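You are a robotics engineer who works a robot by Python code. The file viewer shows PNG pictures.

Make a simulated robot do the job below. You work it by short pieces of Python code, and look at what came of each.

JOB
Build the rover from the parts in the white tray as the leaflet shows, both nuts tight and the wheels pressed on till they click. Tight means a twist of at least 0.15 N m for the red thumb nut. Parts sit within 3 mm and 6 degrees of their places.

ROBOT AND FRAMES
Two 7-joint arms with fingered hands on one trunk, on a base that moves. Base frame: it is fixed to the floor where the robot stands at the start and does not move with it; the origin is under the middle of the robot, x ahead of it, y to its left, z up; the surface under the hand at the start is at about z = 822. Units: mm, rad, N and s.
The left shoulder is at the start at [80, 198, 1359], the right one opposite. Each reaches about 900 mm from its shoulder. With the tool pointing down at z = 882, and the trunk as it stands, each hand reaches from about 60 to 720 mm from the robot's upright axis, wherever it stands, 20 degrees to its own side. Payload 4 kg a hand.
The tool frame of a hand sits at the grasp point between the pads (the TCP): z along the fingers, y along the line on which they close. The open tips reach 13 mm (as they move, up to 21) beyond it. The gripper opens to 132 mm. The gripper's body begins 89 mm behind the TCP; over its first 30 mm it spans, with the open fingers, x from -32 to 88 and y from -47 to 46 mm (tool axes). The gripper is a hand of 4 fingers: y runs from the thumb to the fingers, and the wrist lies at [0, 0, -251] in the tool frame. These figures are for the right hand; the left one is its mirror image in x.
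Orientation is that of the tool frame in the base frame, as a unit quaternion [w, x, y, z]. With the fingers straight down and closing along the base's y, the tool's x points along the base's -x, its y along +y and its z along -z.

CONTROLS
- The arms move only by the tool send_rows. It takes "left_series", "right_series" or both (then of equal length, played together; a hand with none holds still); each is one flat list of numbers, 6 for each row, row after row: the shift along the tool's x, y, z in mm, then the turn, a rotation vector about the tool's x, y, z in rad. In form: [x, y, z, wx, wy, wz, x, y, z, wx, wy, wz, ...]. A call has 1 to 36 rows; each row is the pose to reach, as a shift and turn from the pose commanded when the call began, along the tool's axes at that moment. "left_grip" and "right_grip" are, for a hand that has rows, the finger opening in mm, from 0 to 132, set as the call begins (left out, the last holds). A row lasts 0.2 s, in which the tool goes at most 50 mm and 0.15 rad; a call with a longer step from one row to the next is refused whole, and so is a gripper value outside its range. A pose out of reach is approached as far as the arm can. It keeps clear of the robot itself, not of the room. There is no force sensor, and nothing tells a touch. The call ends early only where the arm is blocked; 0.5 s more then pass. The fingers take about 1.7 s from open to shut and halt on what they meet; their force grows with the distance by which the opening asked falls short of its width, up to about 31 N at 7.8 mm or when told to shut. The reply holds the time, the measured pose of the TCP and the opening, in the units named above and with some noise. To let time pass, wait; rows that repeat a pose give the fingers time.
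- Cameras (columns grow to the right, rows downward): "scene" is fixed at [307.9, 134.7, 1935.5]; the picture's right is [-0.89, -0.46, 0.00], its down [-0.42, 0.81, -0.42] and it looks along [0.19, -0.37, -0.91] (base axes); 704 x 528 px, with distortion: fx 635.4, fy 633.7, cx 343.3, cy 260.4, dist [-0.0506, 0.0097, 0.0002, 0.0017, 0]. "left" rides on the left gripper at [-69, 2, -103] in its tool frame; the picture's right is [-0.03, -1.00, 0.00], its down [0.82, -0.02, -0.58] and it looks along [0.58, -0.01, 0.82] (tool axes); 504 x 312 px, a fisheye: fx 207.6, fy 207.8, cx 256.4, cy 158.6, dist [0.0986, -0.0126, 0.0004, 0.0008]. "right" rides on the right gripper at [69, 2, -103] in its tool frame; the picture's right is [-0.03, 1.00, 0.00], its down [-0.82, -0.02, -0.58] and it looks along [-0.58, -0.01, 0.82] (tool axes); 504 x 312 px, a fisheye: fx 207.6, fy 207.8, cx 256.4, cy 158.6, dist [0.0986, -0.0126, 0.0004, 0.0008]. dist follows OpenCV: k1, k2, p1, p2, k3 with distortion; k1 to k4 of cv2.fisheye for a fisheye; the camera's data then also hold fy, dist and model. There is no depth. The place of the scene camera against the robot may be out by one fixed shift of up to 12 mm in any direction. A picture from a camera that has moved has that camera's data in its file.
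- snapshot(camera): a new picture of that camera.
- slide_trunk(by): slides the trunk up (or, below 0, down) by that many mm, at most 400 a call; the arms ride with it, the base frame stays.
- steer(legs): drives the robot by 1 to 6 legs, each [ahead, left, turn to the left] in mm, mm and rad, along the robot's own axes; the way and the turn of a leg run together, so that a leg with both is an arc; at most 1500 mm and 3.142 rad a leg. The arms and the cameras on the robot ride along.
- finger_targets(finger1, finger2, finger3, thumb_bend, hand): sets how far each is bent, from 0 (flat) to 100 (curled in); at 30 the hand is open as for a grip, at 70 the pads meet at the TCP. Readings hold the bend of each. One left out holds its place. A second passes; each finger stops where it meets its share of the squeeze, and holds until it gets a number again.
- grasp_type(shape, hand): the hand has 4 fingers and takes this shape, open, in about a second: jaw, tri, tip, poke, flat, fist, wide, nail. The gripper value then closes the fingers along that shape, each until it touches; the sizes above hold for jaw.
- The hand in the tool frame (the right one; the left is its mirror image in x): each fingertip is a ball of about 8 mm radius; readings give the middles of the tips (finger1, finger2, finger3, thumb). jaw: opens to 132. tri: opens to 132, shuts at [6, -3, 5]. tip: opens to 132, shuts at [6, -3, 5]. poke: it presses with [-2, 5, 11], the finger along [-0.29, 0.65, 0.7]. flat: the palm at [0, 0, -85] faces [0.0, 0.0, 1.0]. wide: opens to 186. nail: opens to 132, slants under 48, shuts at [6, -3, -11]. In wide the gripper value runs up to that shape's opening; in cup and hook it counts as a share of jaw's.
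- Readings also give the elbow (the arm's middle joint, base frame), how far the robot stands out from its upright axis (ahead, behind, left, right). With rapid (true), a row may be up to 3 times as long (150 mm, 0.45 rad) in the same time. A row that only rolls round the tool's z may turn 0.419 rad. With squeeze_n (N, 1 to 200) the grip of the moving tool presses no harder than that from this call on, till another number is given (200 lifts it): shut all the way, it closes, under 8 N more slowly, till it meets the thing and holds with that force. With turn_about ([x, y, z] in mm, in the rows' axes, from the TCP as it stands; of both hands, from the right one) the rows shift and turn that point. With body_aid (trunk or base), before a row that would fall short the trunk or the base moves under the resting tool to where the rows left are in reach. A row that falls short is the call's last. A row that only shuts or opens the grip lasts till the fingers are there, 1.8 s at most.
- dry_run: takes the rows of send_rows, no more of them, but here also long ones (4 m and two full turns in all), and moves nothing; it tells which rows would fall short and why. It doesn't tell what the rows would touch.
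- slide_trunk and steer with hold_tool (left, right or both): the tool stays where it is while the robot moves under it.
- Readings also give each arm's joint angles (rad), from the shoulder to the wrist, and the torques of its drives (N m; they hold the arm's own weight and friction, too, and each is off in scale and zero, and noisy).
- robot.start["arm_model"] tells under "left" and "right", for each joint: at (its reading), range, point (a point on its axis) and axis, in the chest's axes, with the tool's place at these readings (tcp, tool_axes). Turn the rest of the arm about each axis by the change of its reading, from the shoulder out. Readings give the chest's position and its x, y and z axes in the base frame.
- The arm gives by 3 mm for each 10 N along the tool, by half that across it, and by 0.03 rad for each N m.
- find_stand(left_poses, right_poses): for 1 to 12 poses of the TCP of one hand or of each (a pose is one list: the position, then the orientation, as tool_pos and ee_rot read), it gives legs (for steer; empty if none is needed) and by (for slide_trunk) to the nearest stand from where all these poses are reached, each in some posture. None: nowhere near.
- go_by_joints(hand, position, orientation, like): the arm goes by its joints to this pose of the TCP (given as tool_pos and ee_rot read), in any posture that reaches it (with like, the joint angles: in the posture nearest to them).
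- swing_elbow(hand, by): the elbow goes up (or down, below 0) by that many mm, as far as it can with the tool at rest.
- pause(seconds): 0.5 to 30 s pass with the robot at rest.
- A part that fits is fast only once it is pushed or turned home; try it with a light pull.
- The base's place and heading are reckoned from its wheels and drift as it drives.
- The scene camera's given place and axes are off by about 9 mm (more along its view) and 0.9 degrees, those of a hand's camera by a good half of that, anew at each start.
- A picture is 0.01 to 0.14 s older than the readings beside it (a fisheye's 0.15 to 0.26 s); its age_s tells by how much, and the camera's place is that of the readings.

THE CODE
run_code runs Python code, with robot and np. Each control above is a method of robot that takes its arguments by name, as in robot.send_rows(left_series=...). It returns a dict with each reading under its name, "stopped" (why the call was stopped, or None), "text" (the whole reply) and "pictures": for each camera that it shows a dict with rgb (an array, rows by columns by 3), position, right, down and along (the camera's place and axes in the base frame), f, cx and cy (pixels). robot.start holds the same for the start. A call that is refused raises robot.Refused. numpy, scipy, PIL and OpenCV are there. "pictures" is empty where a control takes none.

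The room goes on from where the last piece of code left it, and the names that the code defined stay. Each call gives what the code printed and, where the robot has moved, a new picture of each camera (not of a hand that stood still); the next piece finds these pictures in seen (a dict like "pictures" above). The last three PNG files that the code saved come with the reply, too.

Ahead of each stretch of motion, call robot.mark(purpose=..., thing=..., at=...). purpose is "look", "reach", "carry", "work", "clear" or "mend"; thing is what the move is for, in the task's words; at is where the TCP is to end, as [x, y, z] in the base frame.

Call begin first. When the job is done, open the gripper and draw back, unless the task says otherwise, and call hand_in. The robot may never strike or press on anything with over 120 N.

Request:
begin()

```text
The code runs in /workdir/runs/start0.
time: 0.0
left_tool_pos: [666.3, 392.8, 1023.0]
left_ee_rot: [-0.001, -0.001, 1.0, 0.0]
left_opening: 131.9
left_shape: jaw
left_bend: [30.0, 30.0, 30.0, 30.0]
left_fingertips: [[-17.5, 74.4, 4.9], [18.5, 73.2, 5.3], [19.0, -74.1, 4.8], [-18.6, -73.9, 5.4]]
left_joint angles: [0.323, 1.051, 0.044, 0.744, 0.857, -2.325, 2.105]
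left_joint torques: [-2.43, 21.51, 13.08, 6.88, 0.14, 0.47, 0.31]
left_elbow: [375.0, 297.3, 1230.1]
right_tool_pos: [340.5, -423.7, 1023.6]
right_ee_rot: [-0.001, 0.0, 1.0, 0.0]
right_opening: 132.0
right_shape: jaw
right_bend: [30.0, 30.0, 30.0, 30.0]
right_fingertips: [[18.5, 73.6, 5.7], [-17.8, 74.2, 5.0], [-18.5, -73.6, 4.6], [17.8, -74.3, 4.6]]
right_joint angles: [0.721, -0.668, 1.656, 1.075, 1.848, 2.861, -0.443]
right_joint torques: [0.17, 5.96, 11.75, 5.24, 0.02, -0.16, 0.09]
right_elbow: [125.7, -234.6, 1165.3]
trunk travel left (down, up): [-768.0, 72.0]
robot x, y, heading: [-0.1, -3.4, 0.001]
stands out: [761.0, 275.0, 476.0, 506.0]
chest position: [3.5, 1.6, 1358.5]
chest axes: [[1.0, 0.0, -0.0025], [0.0, 1.0, -0.0002], [0.0025, 0.0002, 1.0]]
at 0 s; pictures: scene, right, left
```

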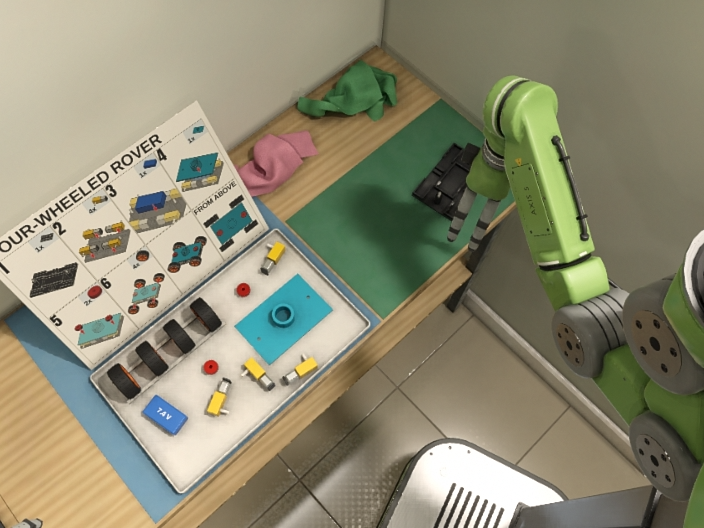

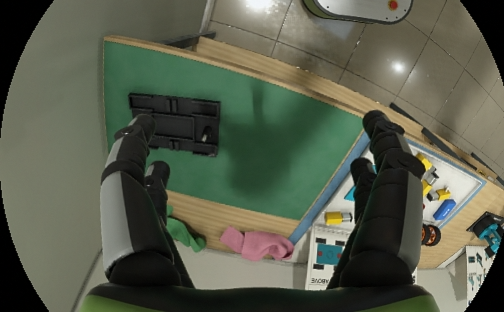

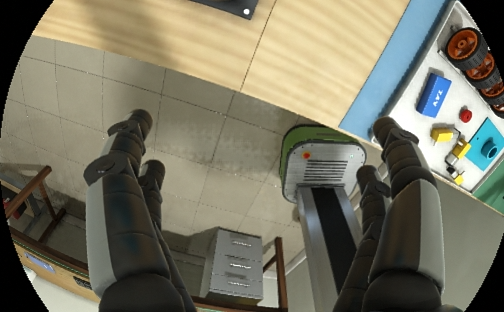

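```python
import numpy as np, cv2, os
from PIL import Image
print(os.getcwd(), os.listdir('.'))
st=robot.start
print(st.keys())
for k,v in st['pictures'].items():
    print(k,{a:(b if a!='rgb' else b.shape) for a,b in v.items()})
print(st['arm_model'])
def crop(p,x0,y0,x1,y1,s,name):
    im=Image.fromarray(p['rgb'] if isinstance(p,dict) else p).crop((x0,y0,x1,y1)).resize((int((x1-x0)*s),int((y1-y0)*s)),Image.LANCZOS)
    im.save(name)
P=st['pictures']['scene']
crop(P,0,90,290,380,4,'a.png')
crop(P,80,220,380,500,4,'b.png')
crop(st['pictures']['right'],90,60,270,190,6,'c.png')
```

```text
/workdir/runs/start0 ['now.json', '.link', '.new', '.mark', '.shown', 'printed.txt', 'pics']
dict_keys(['stopped', 'text', 'time', 'left_tool_pos', 'left_ee_rot', 'left_opening', 'left_shape', 'left_bend', 'left_fingertips', 'left_joint angles', 'left_joint torques', 'left_elbow', 'right_tool_pos', 'right_ee_rot', 'right_opening', 'right_shape', 'right_bend', 'right_fingertips', 'right_joint angles', 'right_joint torques', 'right_elbow', 'trunk travel left (down, up)', 'robot x, y, heading', 'stands out', 'chest position', 'chest axes', 'pictures', 'arm_model'])
scene {'position': array([ 307.9,  134.7, 1935.5]), 'right': array([-0.8875, -0.4609,  0.    ]), 'down': array([-0.4187,  0.8062, -0.4179]), 'along': array([ 0.1926, -0.3709, -0.9085]), 'f': 635.4, 'cx': 343.3, 'cy': 260.4, 'fy': 633.7, 'dist': array([-0.0506,  0.0097,  0.0002,  0.0017,  0.    ]), 'model': 'radial', 'age_s': 0.098, 'rgb': (528, 704, 3)}
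right {'position': array([ 271.2, -420.4, 1127.6]), 'right': array([ 2.580e-02,  9.997e-01, -4.000e-04]), 'down': array([ 0.8166, -0.0208,  0.5768]), 'along': array([ 0.5766, -0.0151, -0.8169]), 'f': 207.6, 'cx': 256.4, 'cy': 158.6, 'fy': 207.8, 'dist': array([ 0.0986, -0.0126,  0.0004,  0.0008]), 'model': 'fisheye', 'age_s': 0.208, 'rgb': (312, 504, 3)}
left {'position': array([ 735.7,  394.2, 1126.7]), 'right': array([ 0.0246, -0.9997, -0.0014]), 'down': array([-0.8148, -0.0209,  0.5793]), 'along': array([-0.5792, -0.0131, -0.8151]), 'f': 207.6, 'cx': 256.4, 'cy': 158.6, 'fy': 207.8, 'dist': array([ 0.0986, -0.0126,  0.0004,  0.0008]), 'model': 'fisheye', 'age_s': 0.164, 'rgb': (312, 504, 3)}
{'left': {'at': [0.32271, 1.05139, 0.04398, 0.74264, 0.85748, -2.32408, 2.10539], 'range': [[-1.8675, 1.8675], [-1.15192, 2.16421], [-0.45379, 1.65806], [0.03491, 2.56563], [-2.86234, 2.86234], [-2.86234, 2.86234], [-3.00197, 3.00197]], 'point': [[76.3, 197.2, 100.4], [76.6, 197.2, 0.4], [215.0, 243.5, -82.6], [372.4, 296.1, -127.0], [470.8, 329.0, -135.7], [660.4, 392.4, -80.4], [660.7, 392.4, -150.4]], 'axis': [[-0.0025, -0.0002, 1.0], [0.3171, -0.9484, 0.0006], [0.3171, -0.9484, 0.0006], [0.3171, -0.9484, 0.0006], [-0.914, -0.3058, -0.2665], [-0.4431, -0.7453, 0.4981], [-0.0039, -0.0004, 1.0]], 'slides': [False, False, False, False, False, False, False], 'tcp': [661.4, 392.5, -331.8], 'tool_axes': [[-1.0, 0.0, -0.0039], [0.0, 1.0, 0.0004], [0.0039, 0.0004, -1.0]]}, 'right': {'at': [0.7203, -0.66916, 1.65632, 1.07442, 1.84813, 2.86007, -0.44349], 'range': [[-1.8675, 1.8675], [-1.15192, 2.16421], [-0.45379, 1.65806], [0.03491, 2.56563], [-2.86234, 2.86234], [-2.86234, 2.86234], [-3.00197, 3.00197]], 'point': [[76.3, -197.8, 100.3], [76.6, -197.8, 0.3], [-1.4, -129.1, -131.6], [119.0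, -234.6, -193.8], [196.5, -302.6, -179.4], [333.7, -423.3, -81.3], [334.0, -423.3, -151.3]], 'axis': [[0.0025, 0.0002, -1.0], [-0.6596, -0.7516, -0.0018], [-0.6596, -0.7516, -0.0018], [-0.6596, -0.7516, -0.0018], [0.6617, -0.5819, 0.4729], [0.7842, -0.3716, -0.4969], [0.0042, 0.0001, -1.0]], 'slides': [False, False, False, False, False, False, False], 'tcp': [334.8, -423.3, -332.6], 'tool_axes': [[-1.0, 0.0001, -0.0042], [0.0001, 1.0, 0.0001], [0.0042, 0.0001, -1.0]]}}
at 0 s; pictures: a.png, b.png, c.png
```

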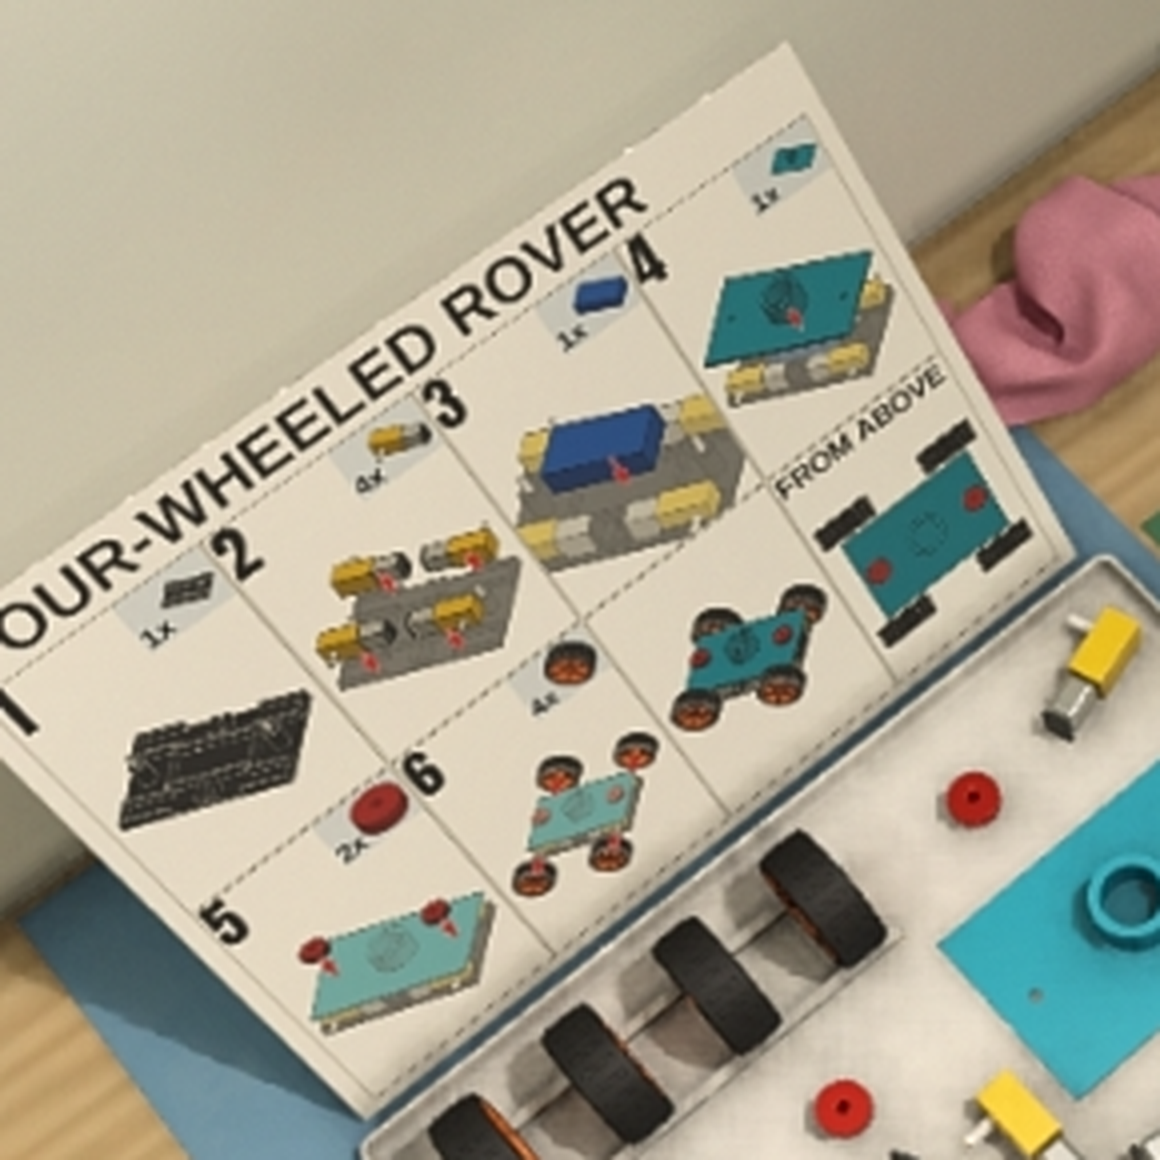

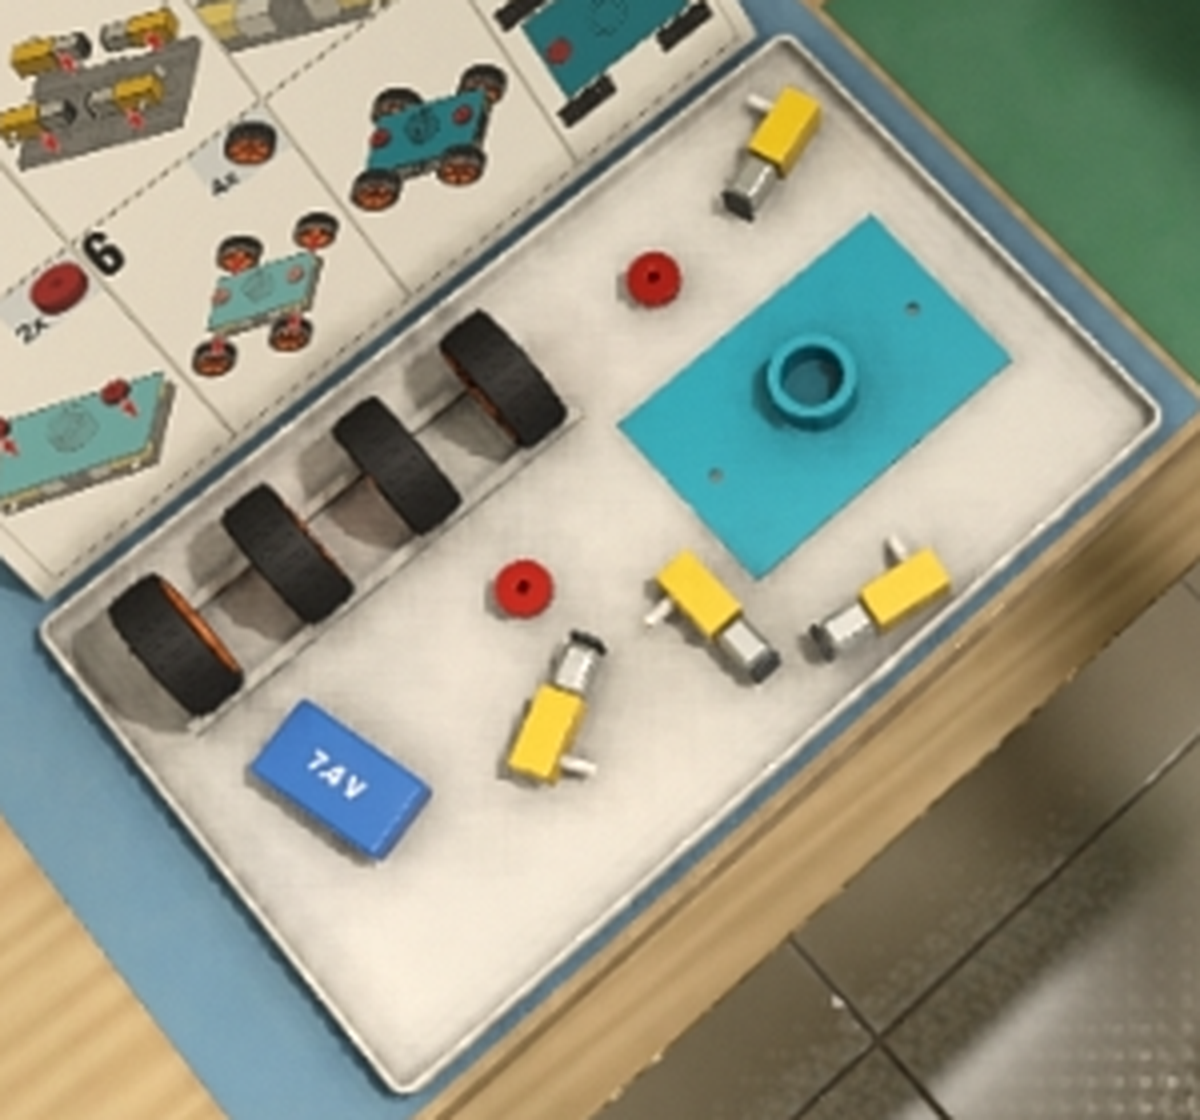

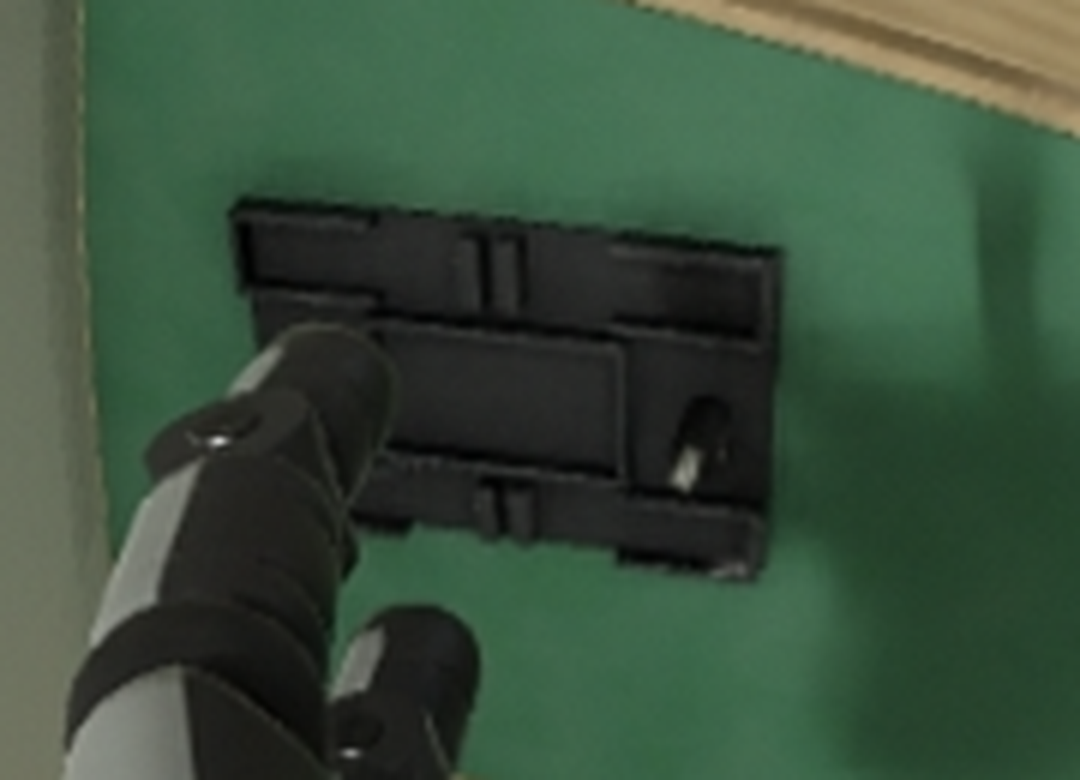

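```python
from scipy.spatial.transform import Rotation as Rot
from PIL import ImageDraw
import time, pickle
def camR(p):
    R=np.stack([p['right'],p['down'],p['along']],1).astype(float)
    U,_,Vt=np.linalg.svd(R); return U@Vt
def Kof(p): return np.array([[p['f'],0,p['cx']],[0,p['fy'],p['cy']],[0,0,1.]])
def proj(p,X):
    X=np.asarray(X,float); sh=X.shape[:-1]; X=X.reshape(-1,3)
    C=(X-p['position'])@camR(p)
    d=p['dist']
    if p['model']=='fisheye':
        r=np.hypot(C[:,0],C[:,1])+1e-12; th=np.arctan2(r,C[:,2])
        td=th*(1+d[0]*th**2+d[1]*th**4+d[2]*th**6+d[3]*th**8)
        x=C[:,0]/r*td; y=C[:,1]/r*td
    else:
        a=C[:,0]/C[:,2]; b=C[:,1]/C[:,2]; r2=a*a+b*b
        k=1+d[0]*r2+d[1]*r2**2+d[4]*r2**3
        x=a*k+2*d[2]*a*b+d[3]*(r2+2*a*a); y=b*k+d[2]*(r2+2*b*b)+2*d[3]*a*b
    return np.stack([x*p['f']+p['cx'],y*p['fy']+p['cy']],-1).reshape(sh+(2,))
def ray(p,uv):
    uv=np.asarray(uv,float).reshape(-1,2)
    if p['model']=='fisheye':
        d=p['dist']; x=(uv[:,0]-p['cx'])/p['f']; y=(uv[:,1]-p['cy'])/p['fy']; td=np.hypot(x,y)+1e-12; th=td.copy()
        for i in range(15):
            f=th*(1+d[0]*th**2+d[1]*th**4+d[2]*th**6+d[3]*th**8)-td
            th-=f/(1+3*d[0]*th**2+5*d[1]*th**4+7*d[2]*th**6+9*d[3]*th**8)
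        C=np.stack([x/td*np.sin(th),y/td*np.sin(th),np.cos(th)],1)
    else:
        n=cv2.undistortPoints(uv.reshape(-1,1,2),Kof(p),np.asarray(p['dist'],float)).reshape(-1,2)
        C=np.c_[n,np.ones(len(n))]; C/=np.linalg.norm(C,axis=1)[:,None]
    return C@camR(p).T
def onz(p,uv,z):
    r=ray(p,uv); t=(z-p['position'][2])/r[:,2]
    out=p['position']+r*t[:,None]
    return out[0] if np.ndim(uv)==1 else out
def ortho(p,c,half,z,s=3,ang=0,grid=20,name=None,gamma=1.0,marks=None):
    # picture: up = direction ang (0 = base +x), right = ang-90deg
    hw,hh=(half,half) if np.isscalar(half) else half
    W=int(2*hw*s);H=int(2*hh*s)
    up=np.array([np.cos(ang),np.sin(ang)]); rt=np.array([np.sin(ang),-np.cos(ang)])
    jj,ii=np.meshgrid(np.arange(W),np.arange(H))
    XY=np.array(c[:2])+((jj-W/2)/s)[...,None]*rt+((H/2-ii)/s)[...,None]*up
    uv=proj(p,np.concatenate([XY,np.full((H,W,1),z)],-1)).astype(np.float32)
    src=p['rgb'].astype(np.float32)
    im=cv2.remap(src,uv[...,0],uv[...,1],cv2.INTER_CUBIC)
    im=(255*(np.clip(im,0,255)/255)**gamma).astype(np.uint8)
    I=Image.fromarray(im); D=ImageDraw.Draw(I,'RGBA')
    def px(q): 
        d=np.array(q[:2])-np.array(c[:2]); return (W/2+d@rt*s,H/2-d@up*s)
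    if grid:
        if ang==0:
            for x in np.arange(np.ceil((c[0]-hh)/grid)*grid,c[0]+hh,grid):
                v=px([x,c[1]])[1]; D.line([(0,v),(W,v)],fill=(255,0,255,60)); D.text((2,v),'%d'%x,fill=(255,0,255,255))
            for y in np.arange(np.ceil((c[1]-hw)/grid)*grid,c[1]+hw,grid):
                u=px([c[0],y])[0]; D.line([(u,0),(u,H)],fill=(255,0,255,60)); D.text((u+1,2),'%d'%y,fill=(255,0,255,255))
        else:
            for a in np.arange(-(hh//grid)*grid,hh,grid):
                v=H/2-a*s; D.line([(0,v),(W,v)],fill=(255,0,255,60)); D.text((2,v),'%d'%a,fill=(255,0,255,255))
            for a in np.arange(-(hw//grid)*grid,hw,grid):
                u=W/2+a*s; D.line([(u,0),(u,H)],fill=(255,0,255,60)); D.text((u+1,2),'%d'%a,fill=(255,0,255,255))
    if marks is not None:
        for m in marks:
            u,v=px(m); D.line([(u-5,v),(u+5,v)],fill=(255,0,0,255)); D.line([(u,v-5),(u,v+5)],fill=(255,0,0,255))
    if name: I.save(name)
    return I
def snap(cam,n=1):
    ps=[]
    for i in range(n):
        r=robot.snapshot(camera=cam); ps.append(r['pictures'][cam])
    p=dict(ps[-1]); p['rgb']=np.mean([q['rgb'].astype(np.float32) for q in ps],0).round().astype(np.uint8)
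    p['position']=np.mean([q['position'] for q in ps],0)
    for k in('right','down','along'): p[k]=np.mean([q[k] for q in ps],0)
    p['reading']={k:v for k,v in r.items() if k not in('pictures','text')}
    return p
S0=snap('scene',6); R0=snap('right',6); L0=snap('left',6)
print(S0['reading'].keys(), S0['reading'].get('time'))
ortho(S0,[500,-220],(620,420),822,s=1.2,grid=50,name='a.png')
ortho(R0,[500,-220],(620,420),822,s=1.2,grid=50,name='b.png')
ortho(L0,[500,-20],(620,420),822,s=1.2,grid=50,name='c.png')
```

```text
dict_keys(['stopped', 'taken']) None
at 0 s; pictures: a.png, b.png, c.png
```

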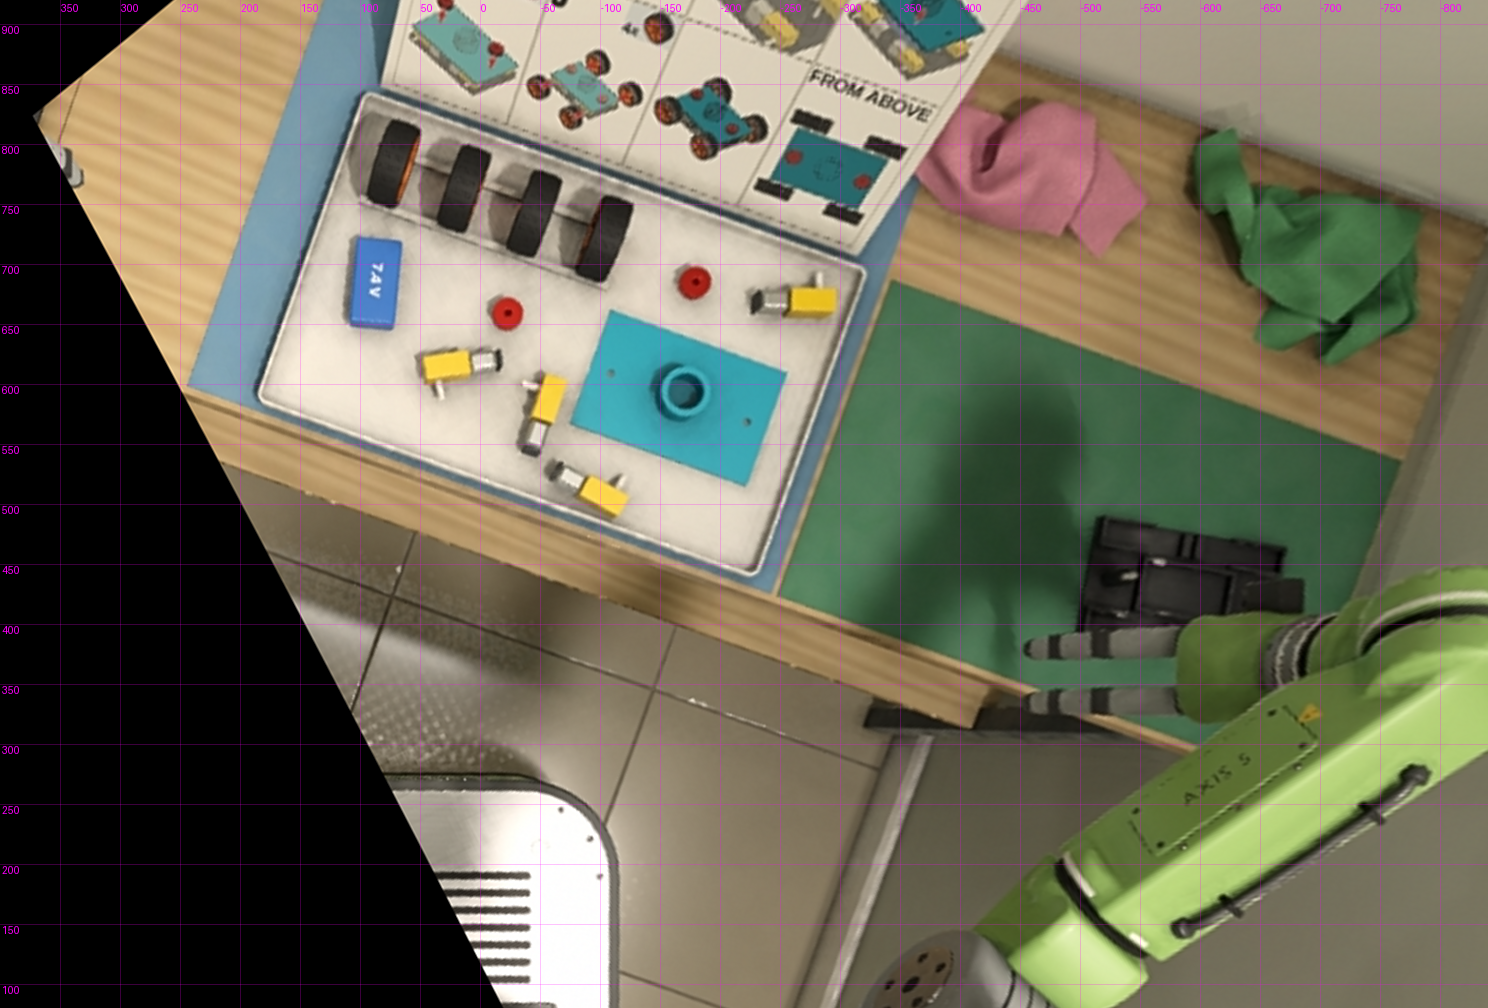

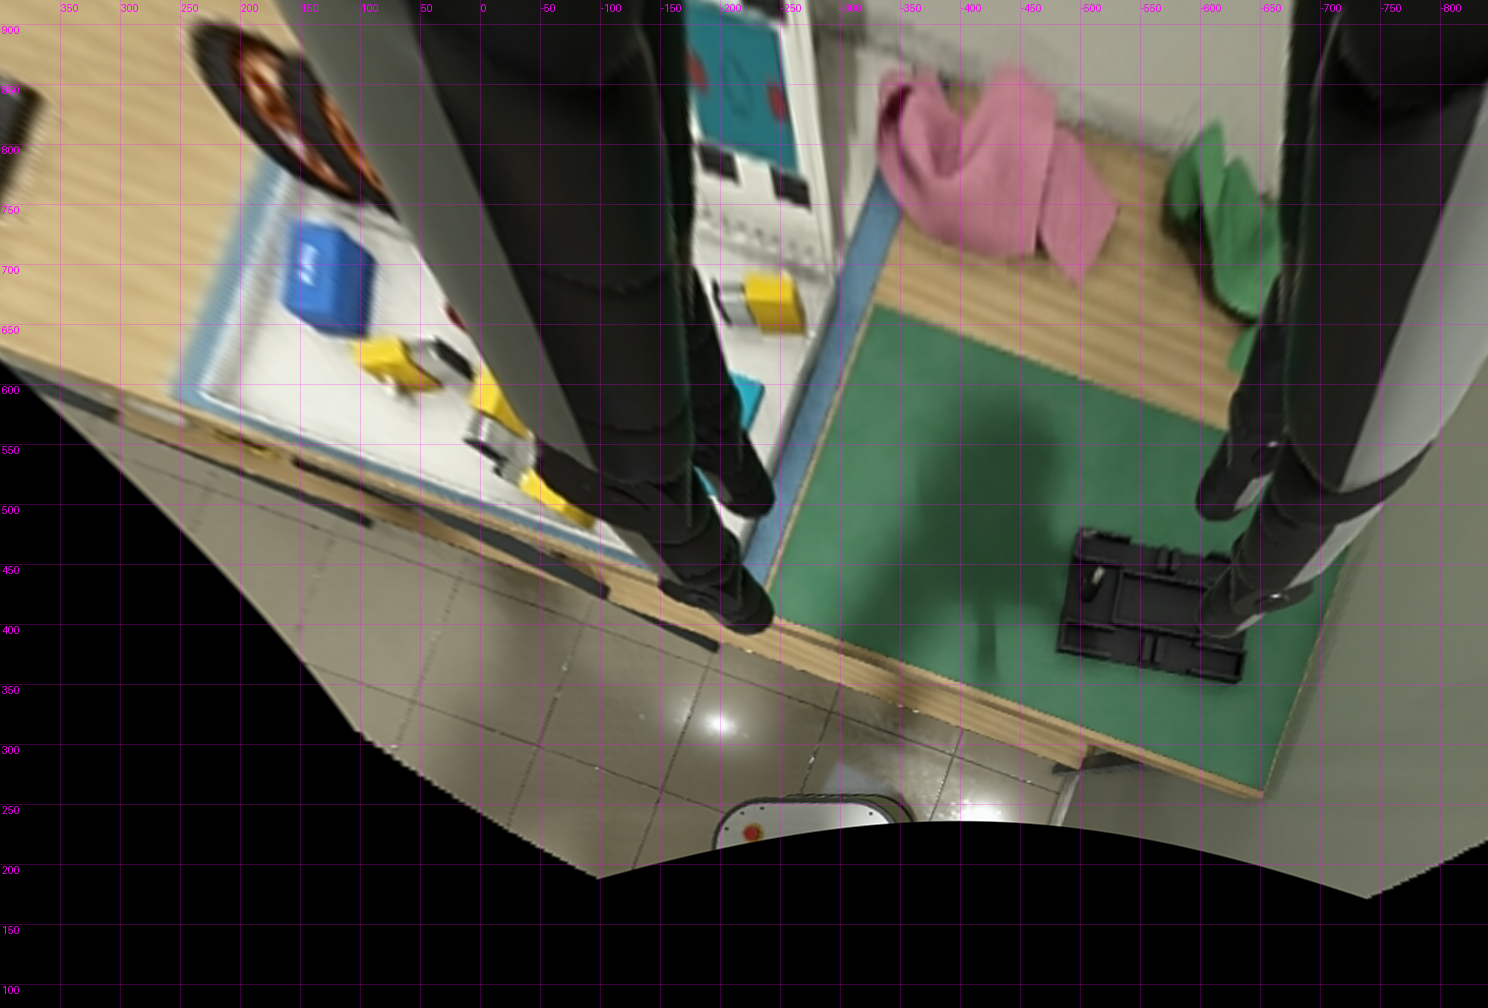

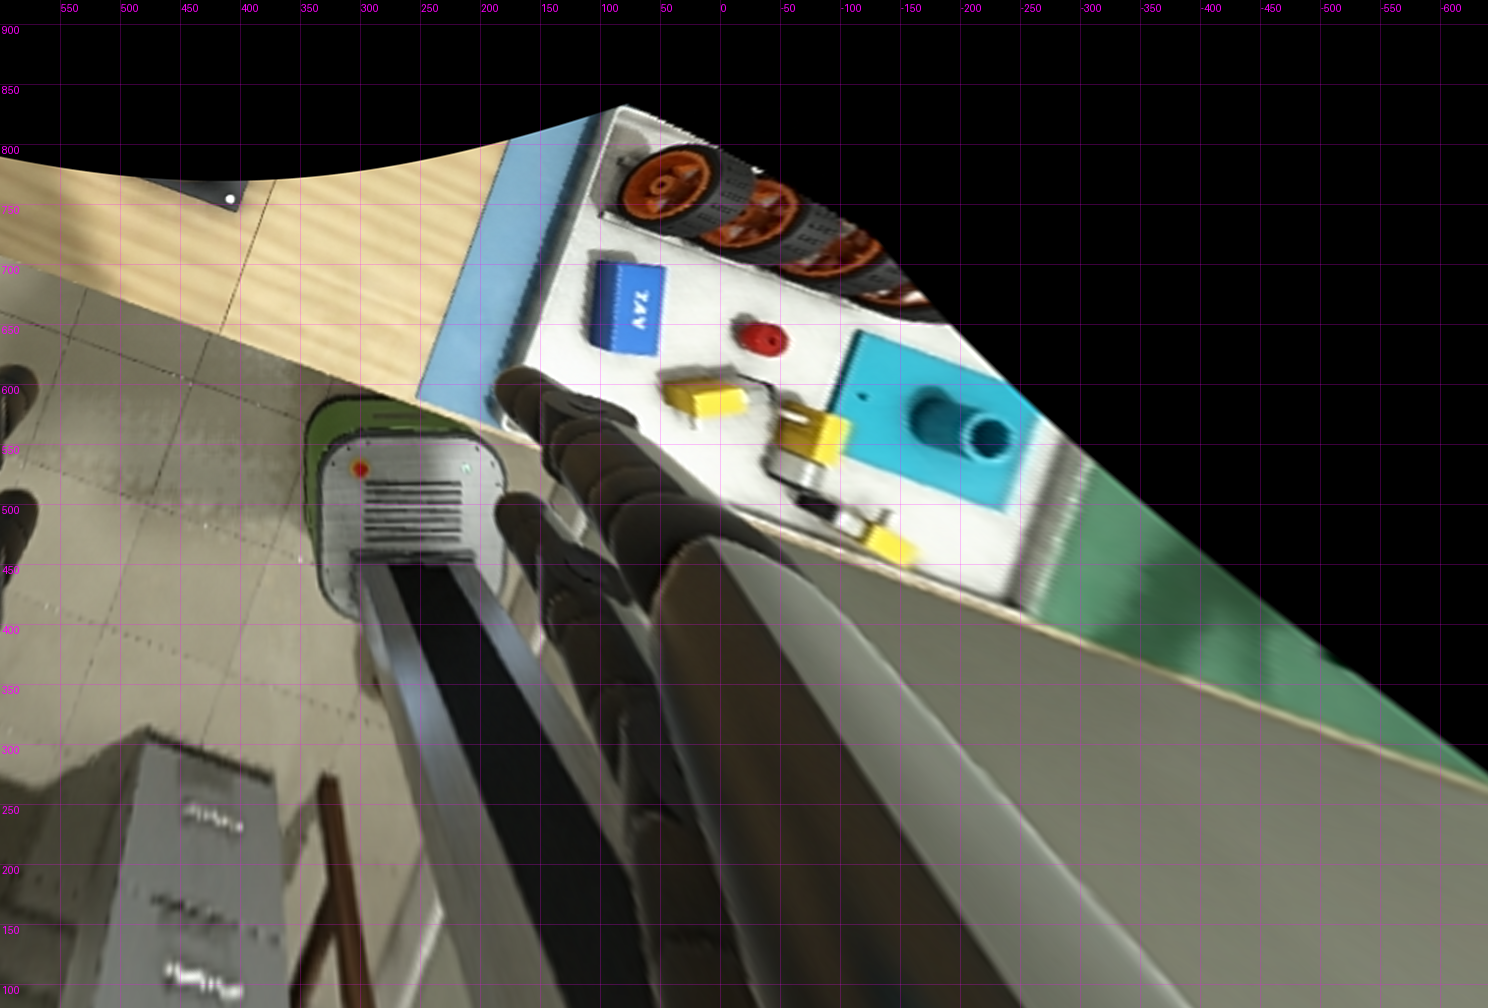

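```python
S0=snap('scene',16)
src=np.float32([[196,100],[268,226],[92,369],[-42,246]])
W,H=1500,900
M=cv2.getPerspectiveTransform(src,np.float32([[W,0],[W,H],[0,H],[0,0]]))
im=cv2.warpPerspective(S0['rgb'],M,(W,H),flags=cv2.INTER_LANCZOS4)
Image.fromarray(im).save('a.png')
g=lambda a,ga:(255*(a/255.)**ga).astype(np.uint8)
crop(g(S0['rgb'],0.55),400,130,510,230,10,'b.png')
crop(L0,400,10,504,190,7,'c.png')
```

```text
at 0 s; pictures: a.png, b.png, c.png
```

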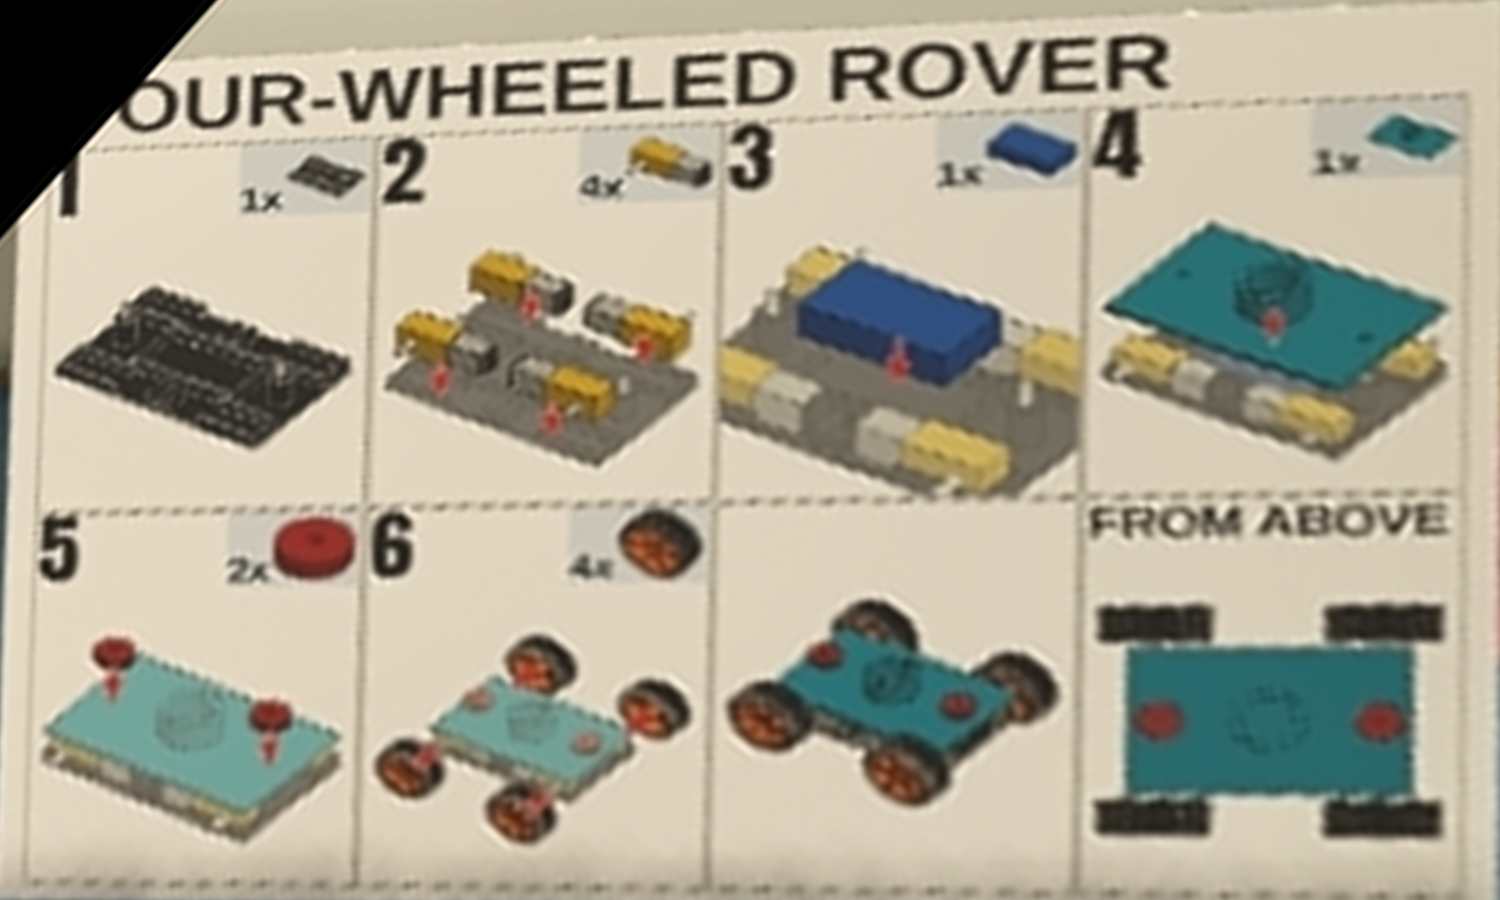

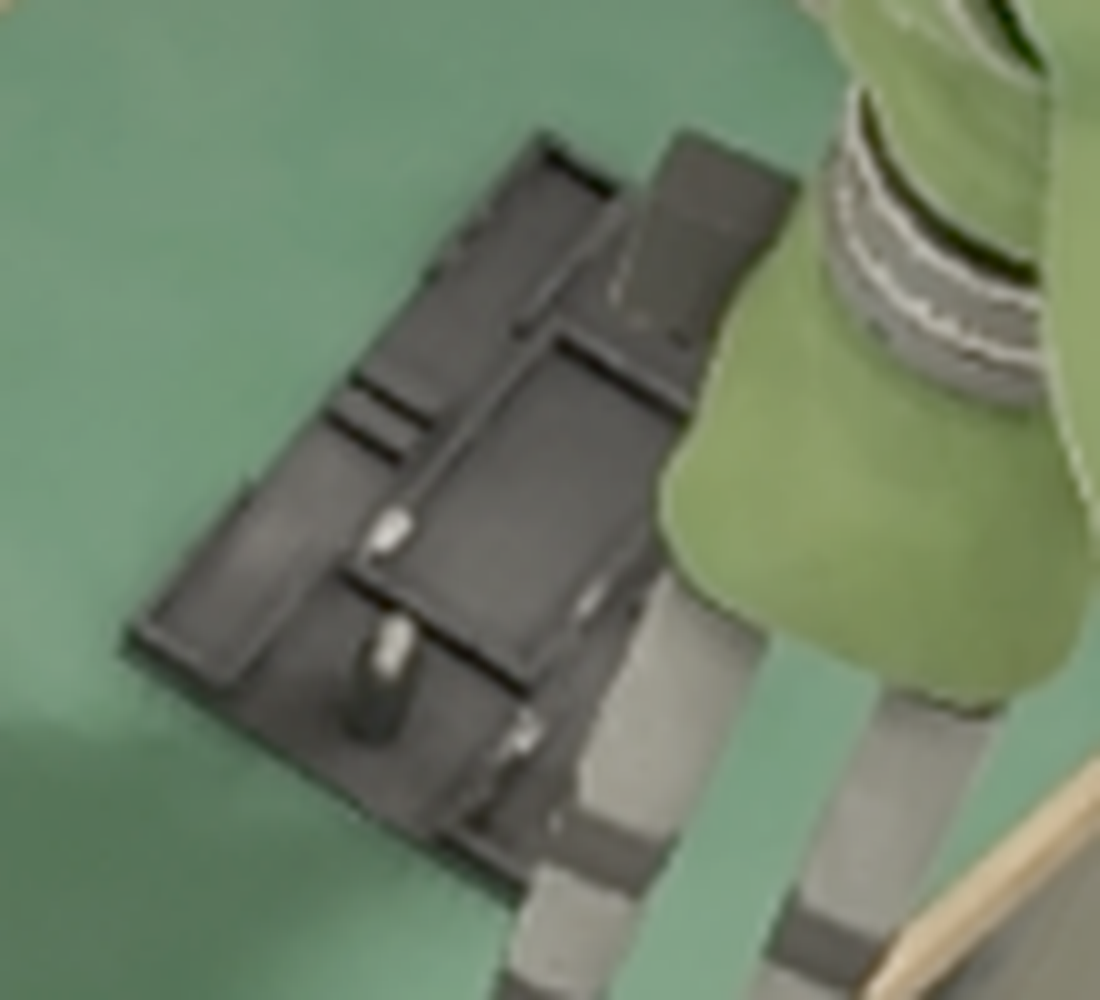

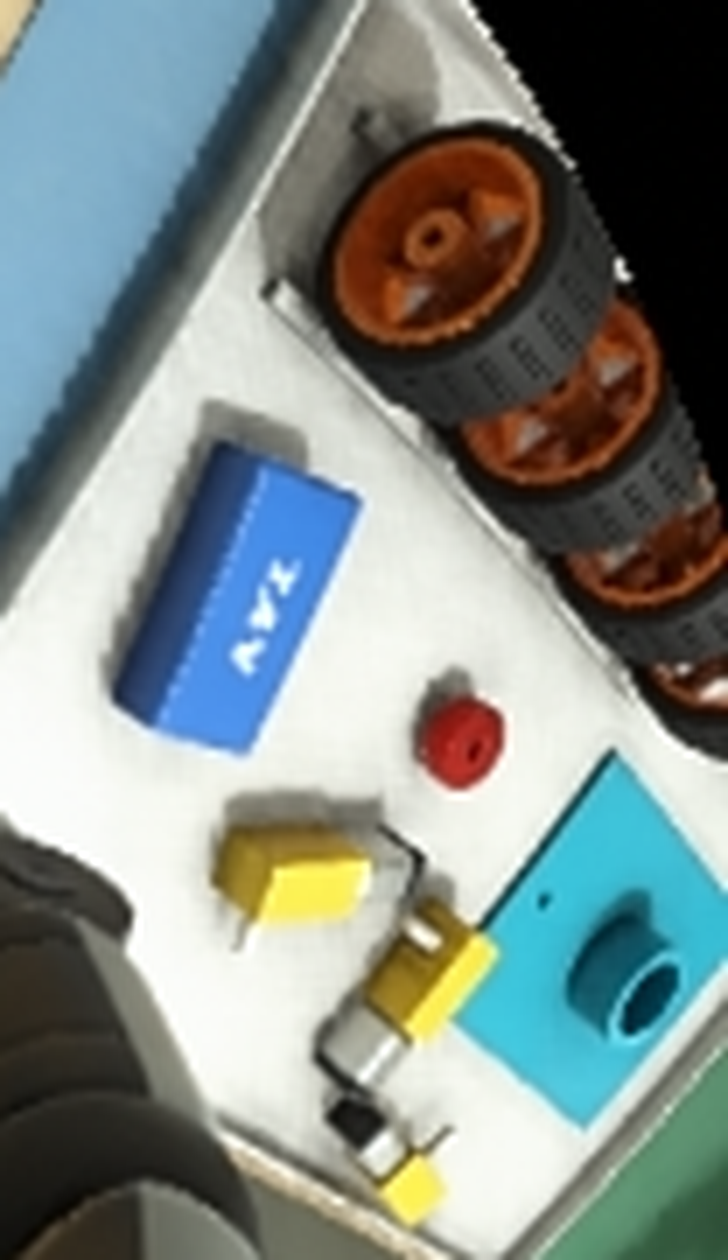

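```python
from scipy.optimize import least_squares
AM=st['arm_model']
def q2R(q): return Rot.from_quat([q[1],q[2],q[3],q[0]]).as_matrix()
def R2q(R):
    q=Rot.from_matrix(R).as_quat(); return [float(q[3]),float(q[0]),float(q[1]),float(q[2])]
def rv(v): return Rot.from_rotvec(np.asarray(v,float)).as_matrix()
def Rz(a): return rv([0,0,a])
def _rod(a,t):
    K=np.array([[0,-a[2],a[1]],[a[2],0,-a[0]],[-a[1],a[0],0]]); return np.eye(3)+np.sin(t)*K+(1-np.cos(t))*K@K
_A={h:dict(at=np.array(AM[h]['at']),rng=np.array(AM[h]['range']),pt=np.array(AM[h]['point']),ax=np.array(AM[h]['axis'])/np.linalg.norm(AM[h]['axis'],axis=1)[:,None],tcp=np.array(AM[h]['tcp']),R=np.array(AM[h]['tool_axes']).T) for h in('left','right')}
def fk(h,q,chest):
    a=_A[h]; R=np.eye(3); t=np.zeros(3); pts=[];axs=[]
    for i in range(7):
        pts.append(R@a['pt'][i]+t); axs.append(R@a['ax'][i])
        Ri=_rod(a['ax'][i],q[i]-a['at'][i]); ti=a['pt'][i]-Ri@a['pt'][i]
        t=R@ti+t; R=R@Ri
    cp,cR=chest
    return cR@(R@a['tcp']+t)+cp, cR@R@a['R'], np.array(pts)@cR.T+cp, np.array(axs)@cR.T
def ik(h,p,R,chest,q0,it=60,center=0.05):
    a=_A[h]; q=np.array(q0,float); lo,hi=a['rng'].T; mid=(lo+hi)/2
    for k in range(it):
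        P,Rr,pts,axs=fk(h,q,chest)
        e=np.r_[(p-P)/300,Rot.from_matrix(R@Rr.T).as_rotvec()]
        J=np.r_[np.cross(axs,P-pts).T/300,axs.T]
        w=np.clip(np.minimum(q-lo,hi-q)/0.15,0.02,1)
        Jw=J*w; Ji=(Jw.T@np.linalg.inv(Jw@Jw.T+1e-4*np.eye(6)))*w[:,None]
        dq=Ji@e
        g=-((q-mid)/((hi-lo)/2))**3*center; g[6]=0
        dq+=(np.eye(7)-Ji@J)@g
        n=np.abs(dq).max()
        if n>0.3: dq*=0.3/n
        q=np.clip(q+dq,lo,hi)
        if np.linalg.norm(e)<3e-4 and k>3: break
    P,Rr,pts,axs=fk(h,q,chest)
    return q,np.linalg.norm(p-P),np.linalg.norm(Rot.from_matrix(R@Rr.T).as_rotvec())
def chest_of(r): return (np.array(r['chest position']),np.array(r['chest axes']).T)
for h in('left','right'):
    print(fk(h,st[h+'_joint angles'],chest_of(st))[0],st[h+'_tool_pos'])
# table frame from the front edge in the three pictures
HD=np.radians(-18.8); nn=np.array([np.cos(HD),np.sin(HD),0]); tt=np.array([-np.sin(HD),np.cos(HD),0])
def NT(n,t,z): return nn*n+tt*t+np.array([0,0,z])
def toNT(p): return np.array([p@nn,p@tt,p[2]])
RD=np.array([[-1,0,0],[0,1,0],[0,0,-1.]])
def down(yaw): return Rz(yaw)@RD
for n0,t0,dz in[(170,-40,0),(170,-40,-80),(220,-40,-80)]:
    ch=(NT(n0,t0,1358.5+dz),Rz(HD))
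    print('stand',n0,t0,dz)
    for h,nm,n,t in[('right','post',575,-345),('right','A',716,-28),('right','D',517,79),('right','build',590,-230),('right','nut1',630,189),('left','build',590,-230),('left','B',578,210),('left','C',567,133),('left','wheel',725,320),('left','bat',616,300)]:
        q,e,ea=ik(h,NT(n,t,840),down(HD),ch,st[h+'_joint angles'],it=150)
        print('  ',h,nm,q.round(2),round(e,1),round(ea,3))
ortho(R0,NT(570,-330,0),(260,180),822,s=2.5,ang=HD,grid=20,name='a.png')
ortho(S0,NT(630,140,0),(260,180),830,s=2.5,ang=HD,grid=20,name='b.png')
```

```text
[ 663.95082054  394.46435015 1025.15078692] [666.3, 392.8, 1023.0]
[ 337.68109148 -422.05156676 1025.56825332] [340.5, -423.7, 1023.6]
stand 170 -40 0
   right post [ 0.32 -0.32  0.69  1.44  2.32  2.27  0.43] 0.0 0.0
   right A [-0.42  0.48  0.16  1.03  2.45  2.06  1.3 ] 0.0 0.0
   right D [-0.87  0.15  0.16  1.52  2.28  2.33  1.57] 0.0 0.0
   right build [-0.02 -0.26  0.55  1.55  2.28  2.33  0.74] 0.0 0.0
   right nut1 [-0.84  0.89 -0.11  0.69  2.6   1.77  1.86] 0.0 0.0
   left build [-0.85  0.32  0.69  0.51  0.59 -1.85  3.  ] 0.0 0.0
   left B [ 0.16 -0.13  0.24  1.77  0.93 -2.42  2.34] 0.0 0.0
   left C [-0.08 -0.14  0.19  1.85  0.94 -2.44  2.59] 0.0 0.0
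   left wheel [ 0.33  0.49  0.07  1.15  0.72 -2.1   1.96] 0.0 0.0
   left bat [ 0.37  0.07  0.21  1.58  0.88 -2.36  2.08] 0.0 0.0
stand 170 -40 -80
   right post [ 0.32 -0.44  1.02  1.39  2.09  2.59  0.2 ] 0.0 0.0
   right A [-0.42  0.41  0.37  1.09  2.23  2.4   1.08] 0.0 0.0
   right D [-0.87 -0.06  0.72  1.32  2.06  2.63  1.35] 0.0 0.0
   right build [-0.02 -0.42  0.96  1.44  2.05  2.64  0.5 ] 0.0 0.0
   right nut1 [-0.84  0.76  0.09  0.89  2.39  2.17  1.66] 0.0 0.0
   left build [-0.84  0.25  1.21  0.08  0.6  -1.88  3.  ] 0.5 0.012
   left B [ 0.16 -0.41  0.89  1.52  1.15 -2.7   2.56] 0.0 0.0
   left C [-0.08 -0.48  0.94  1.54  1.13 -2.68  2.78] 0.0 0.0
   left wheel [ 0.33  0.43  0.26  1.23  0.97 -2.48  2.21] 0.0 0.0
   left bat [ 0.37 -0.1   0.67  1.45  1.17 -2.73  2.38] 0.0 0.0
stand 220 -40 -80
   right post [ 0.37 -0.63  1.05  1.55  2.08  2.6   0.14] 0.0 0.0
   right A [-0.46  0.19  0.54  1.21  2.13  2.53  1.03] 0.0 0.0
   right D [-0.96 -0.3   1.01  1.22  2.14  2.52  1.53] 0.0 0.0
   right build [-0.03 -0.6   0.98  1.62  2.03  2.66  0.48] 0.0 0.0
   right nut1 [-0.91  0.57  0.23  1.02  2.29  2.31  1.63] 0.0 0.0
   left build [-0.92  0.11  1.57  0.03  0.53 -1.73  3.  ] 114.0 0.27
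   left B [ 0.19 -0.61  0.95  1.66  1.14 -2.68  2.52] 0.0 0.0
   left C [-0.09 -0.67  0.96  1.71  1.12 -2.67  2.78] 0.0 0.0
   left wheel [ 0.36  0.22  0.4   1.37  1.1  -2.64  2.31] 0.0 0.0
   left bat [ 0.42 -0.34  0.85  1.5   1.16 -2.72  2.31] 0.0 0.0
at 0 s; pictures: a.png, b.png
```

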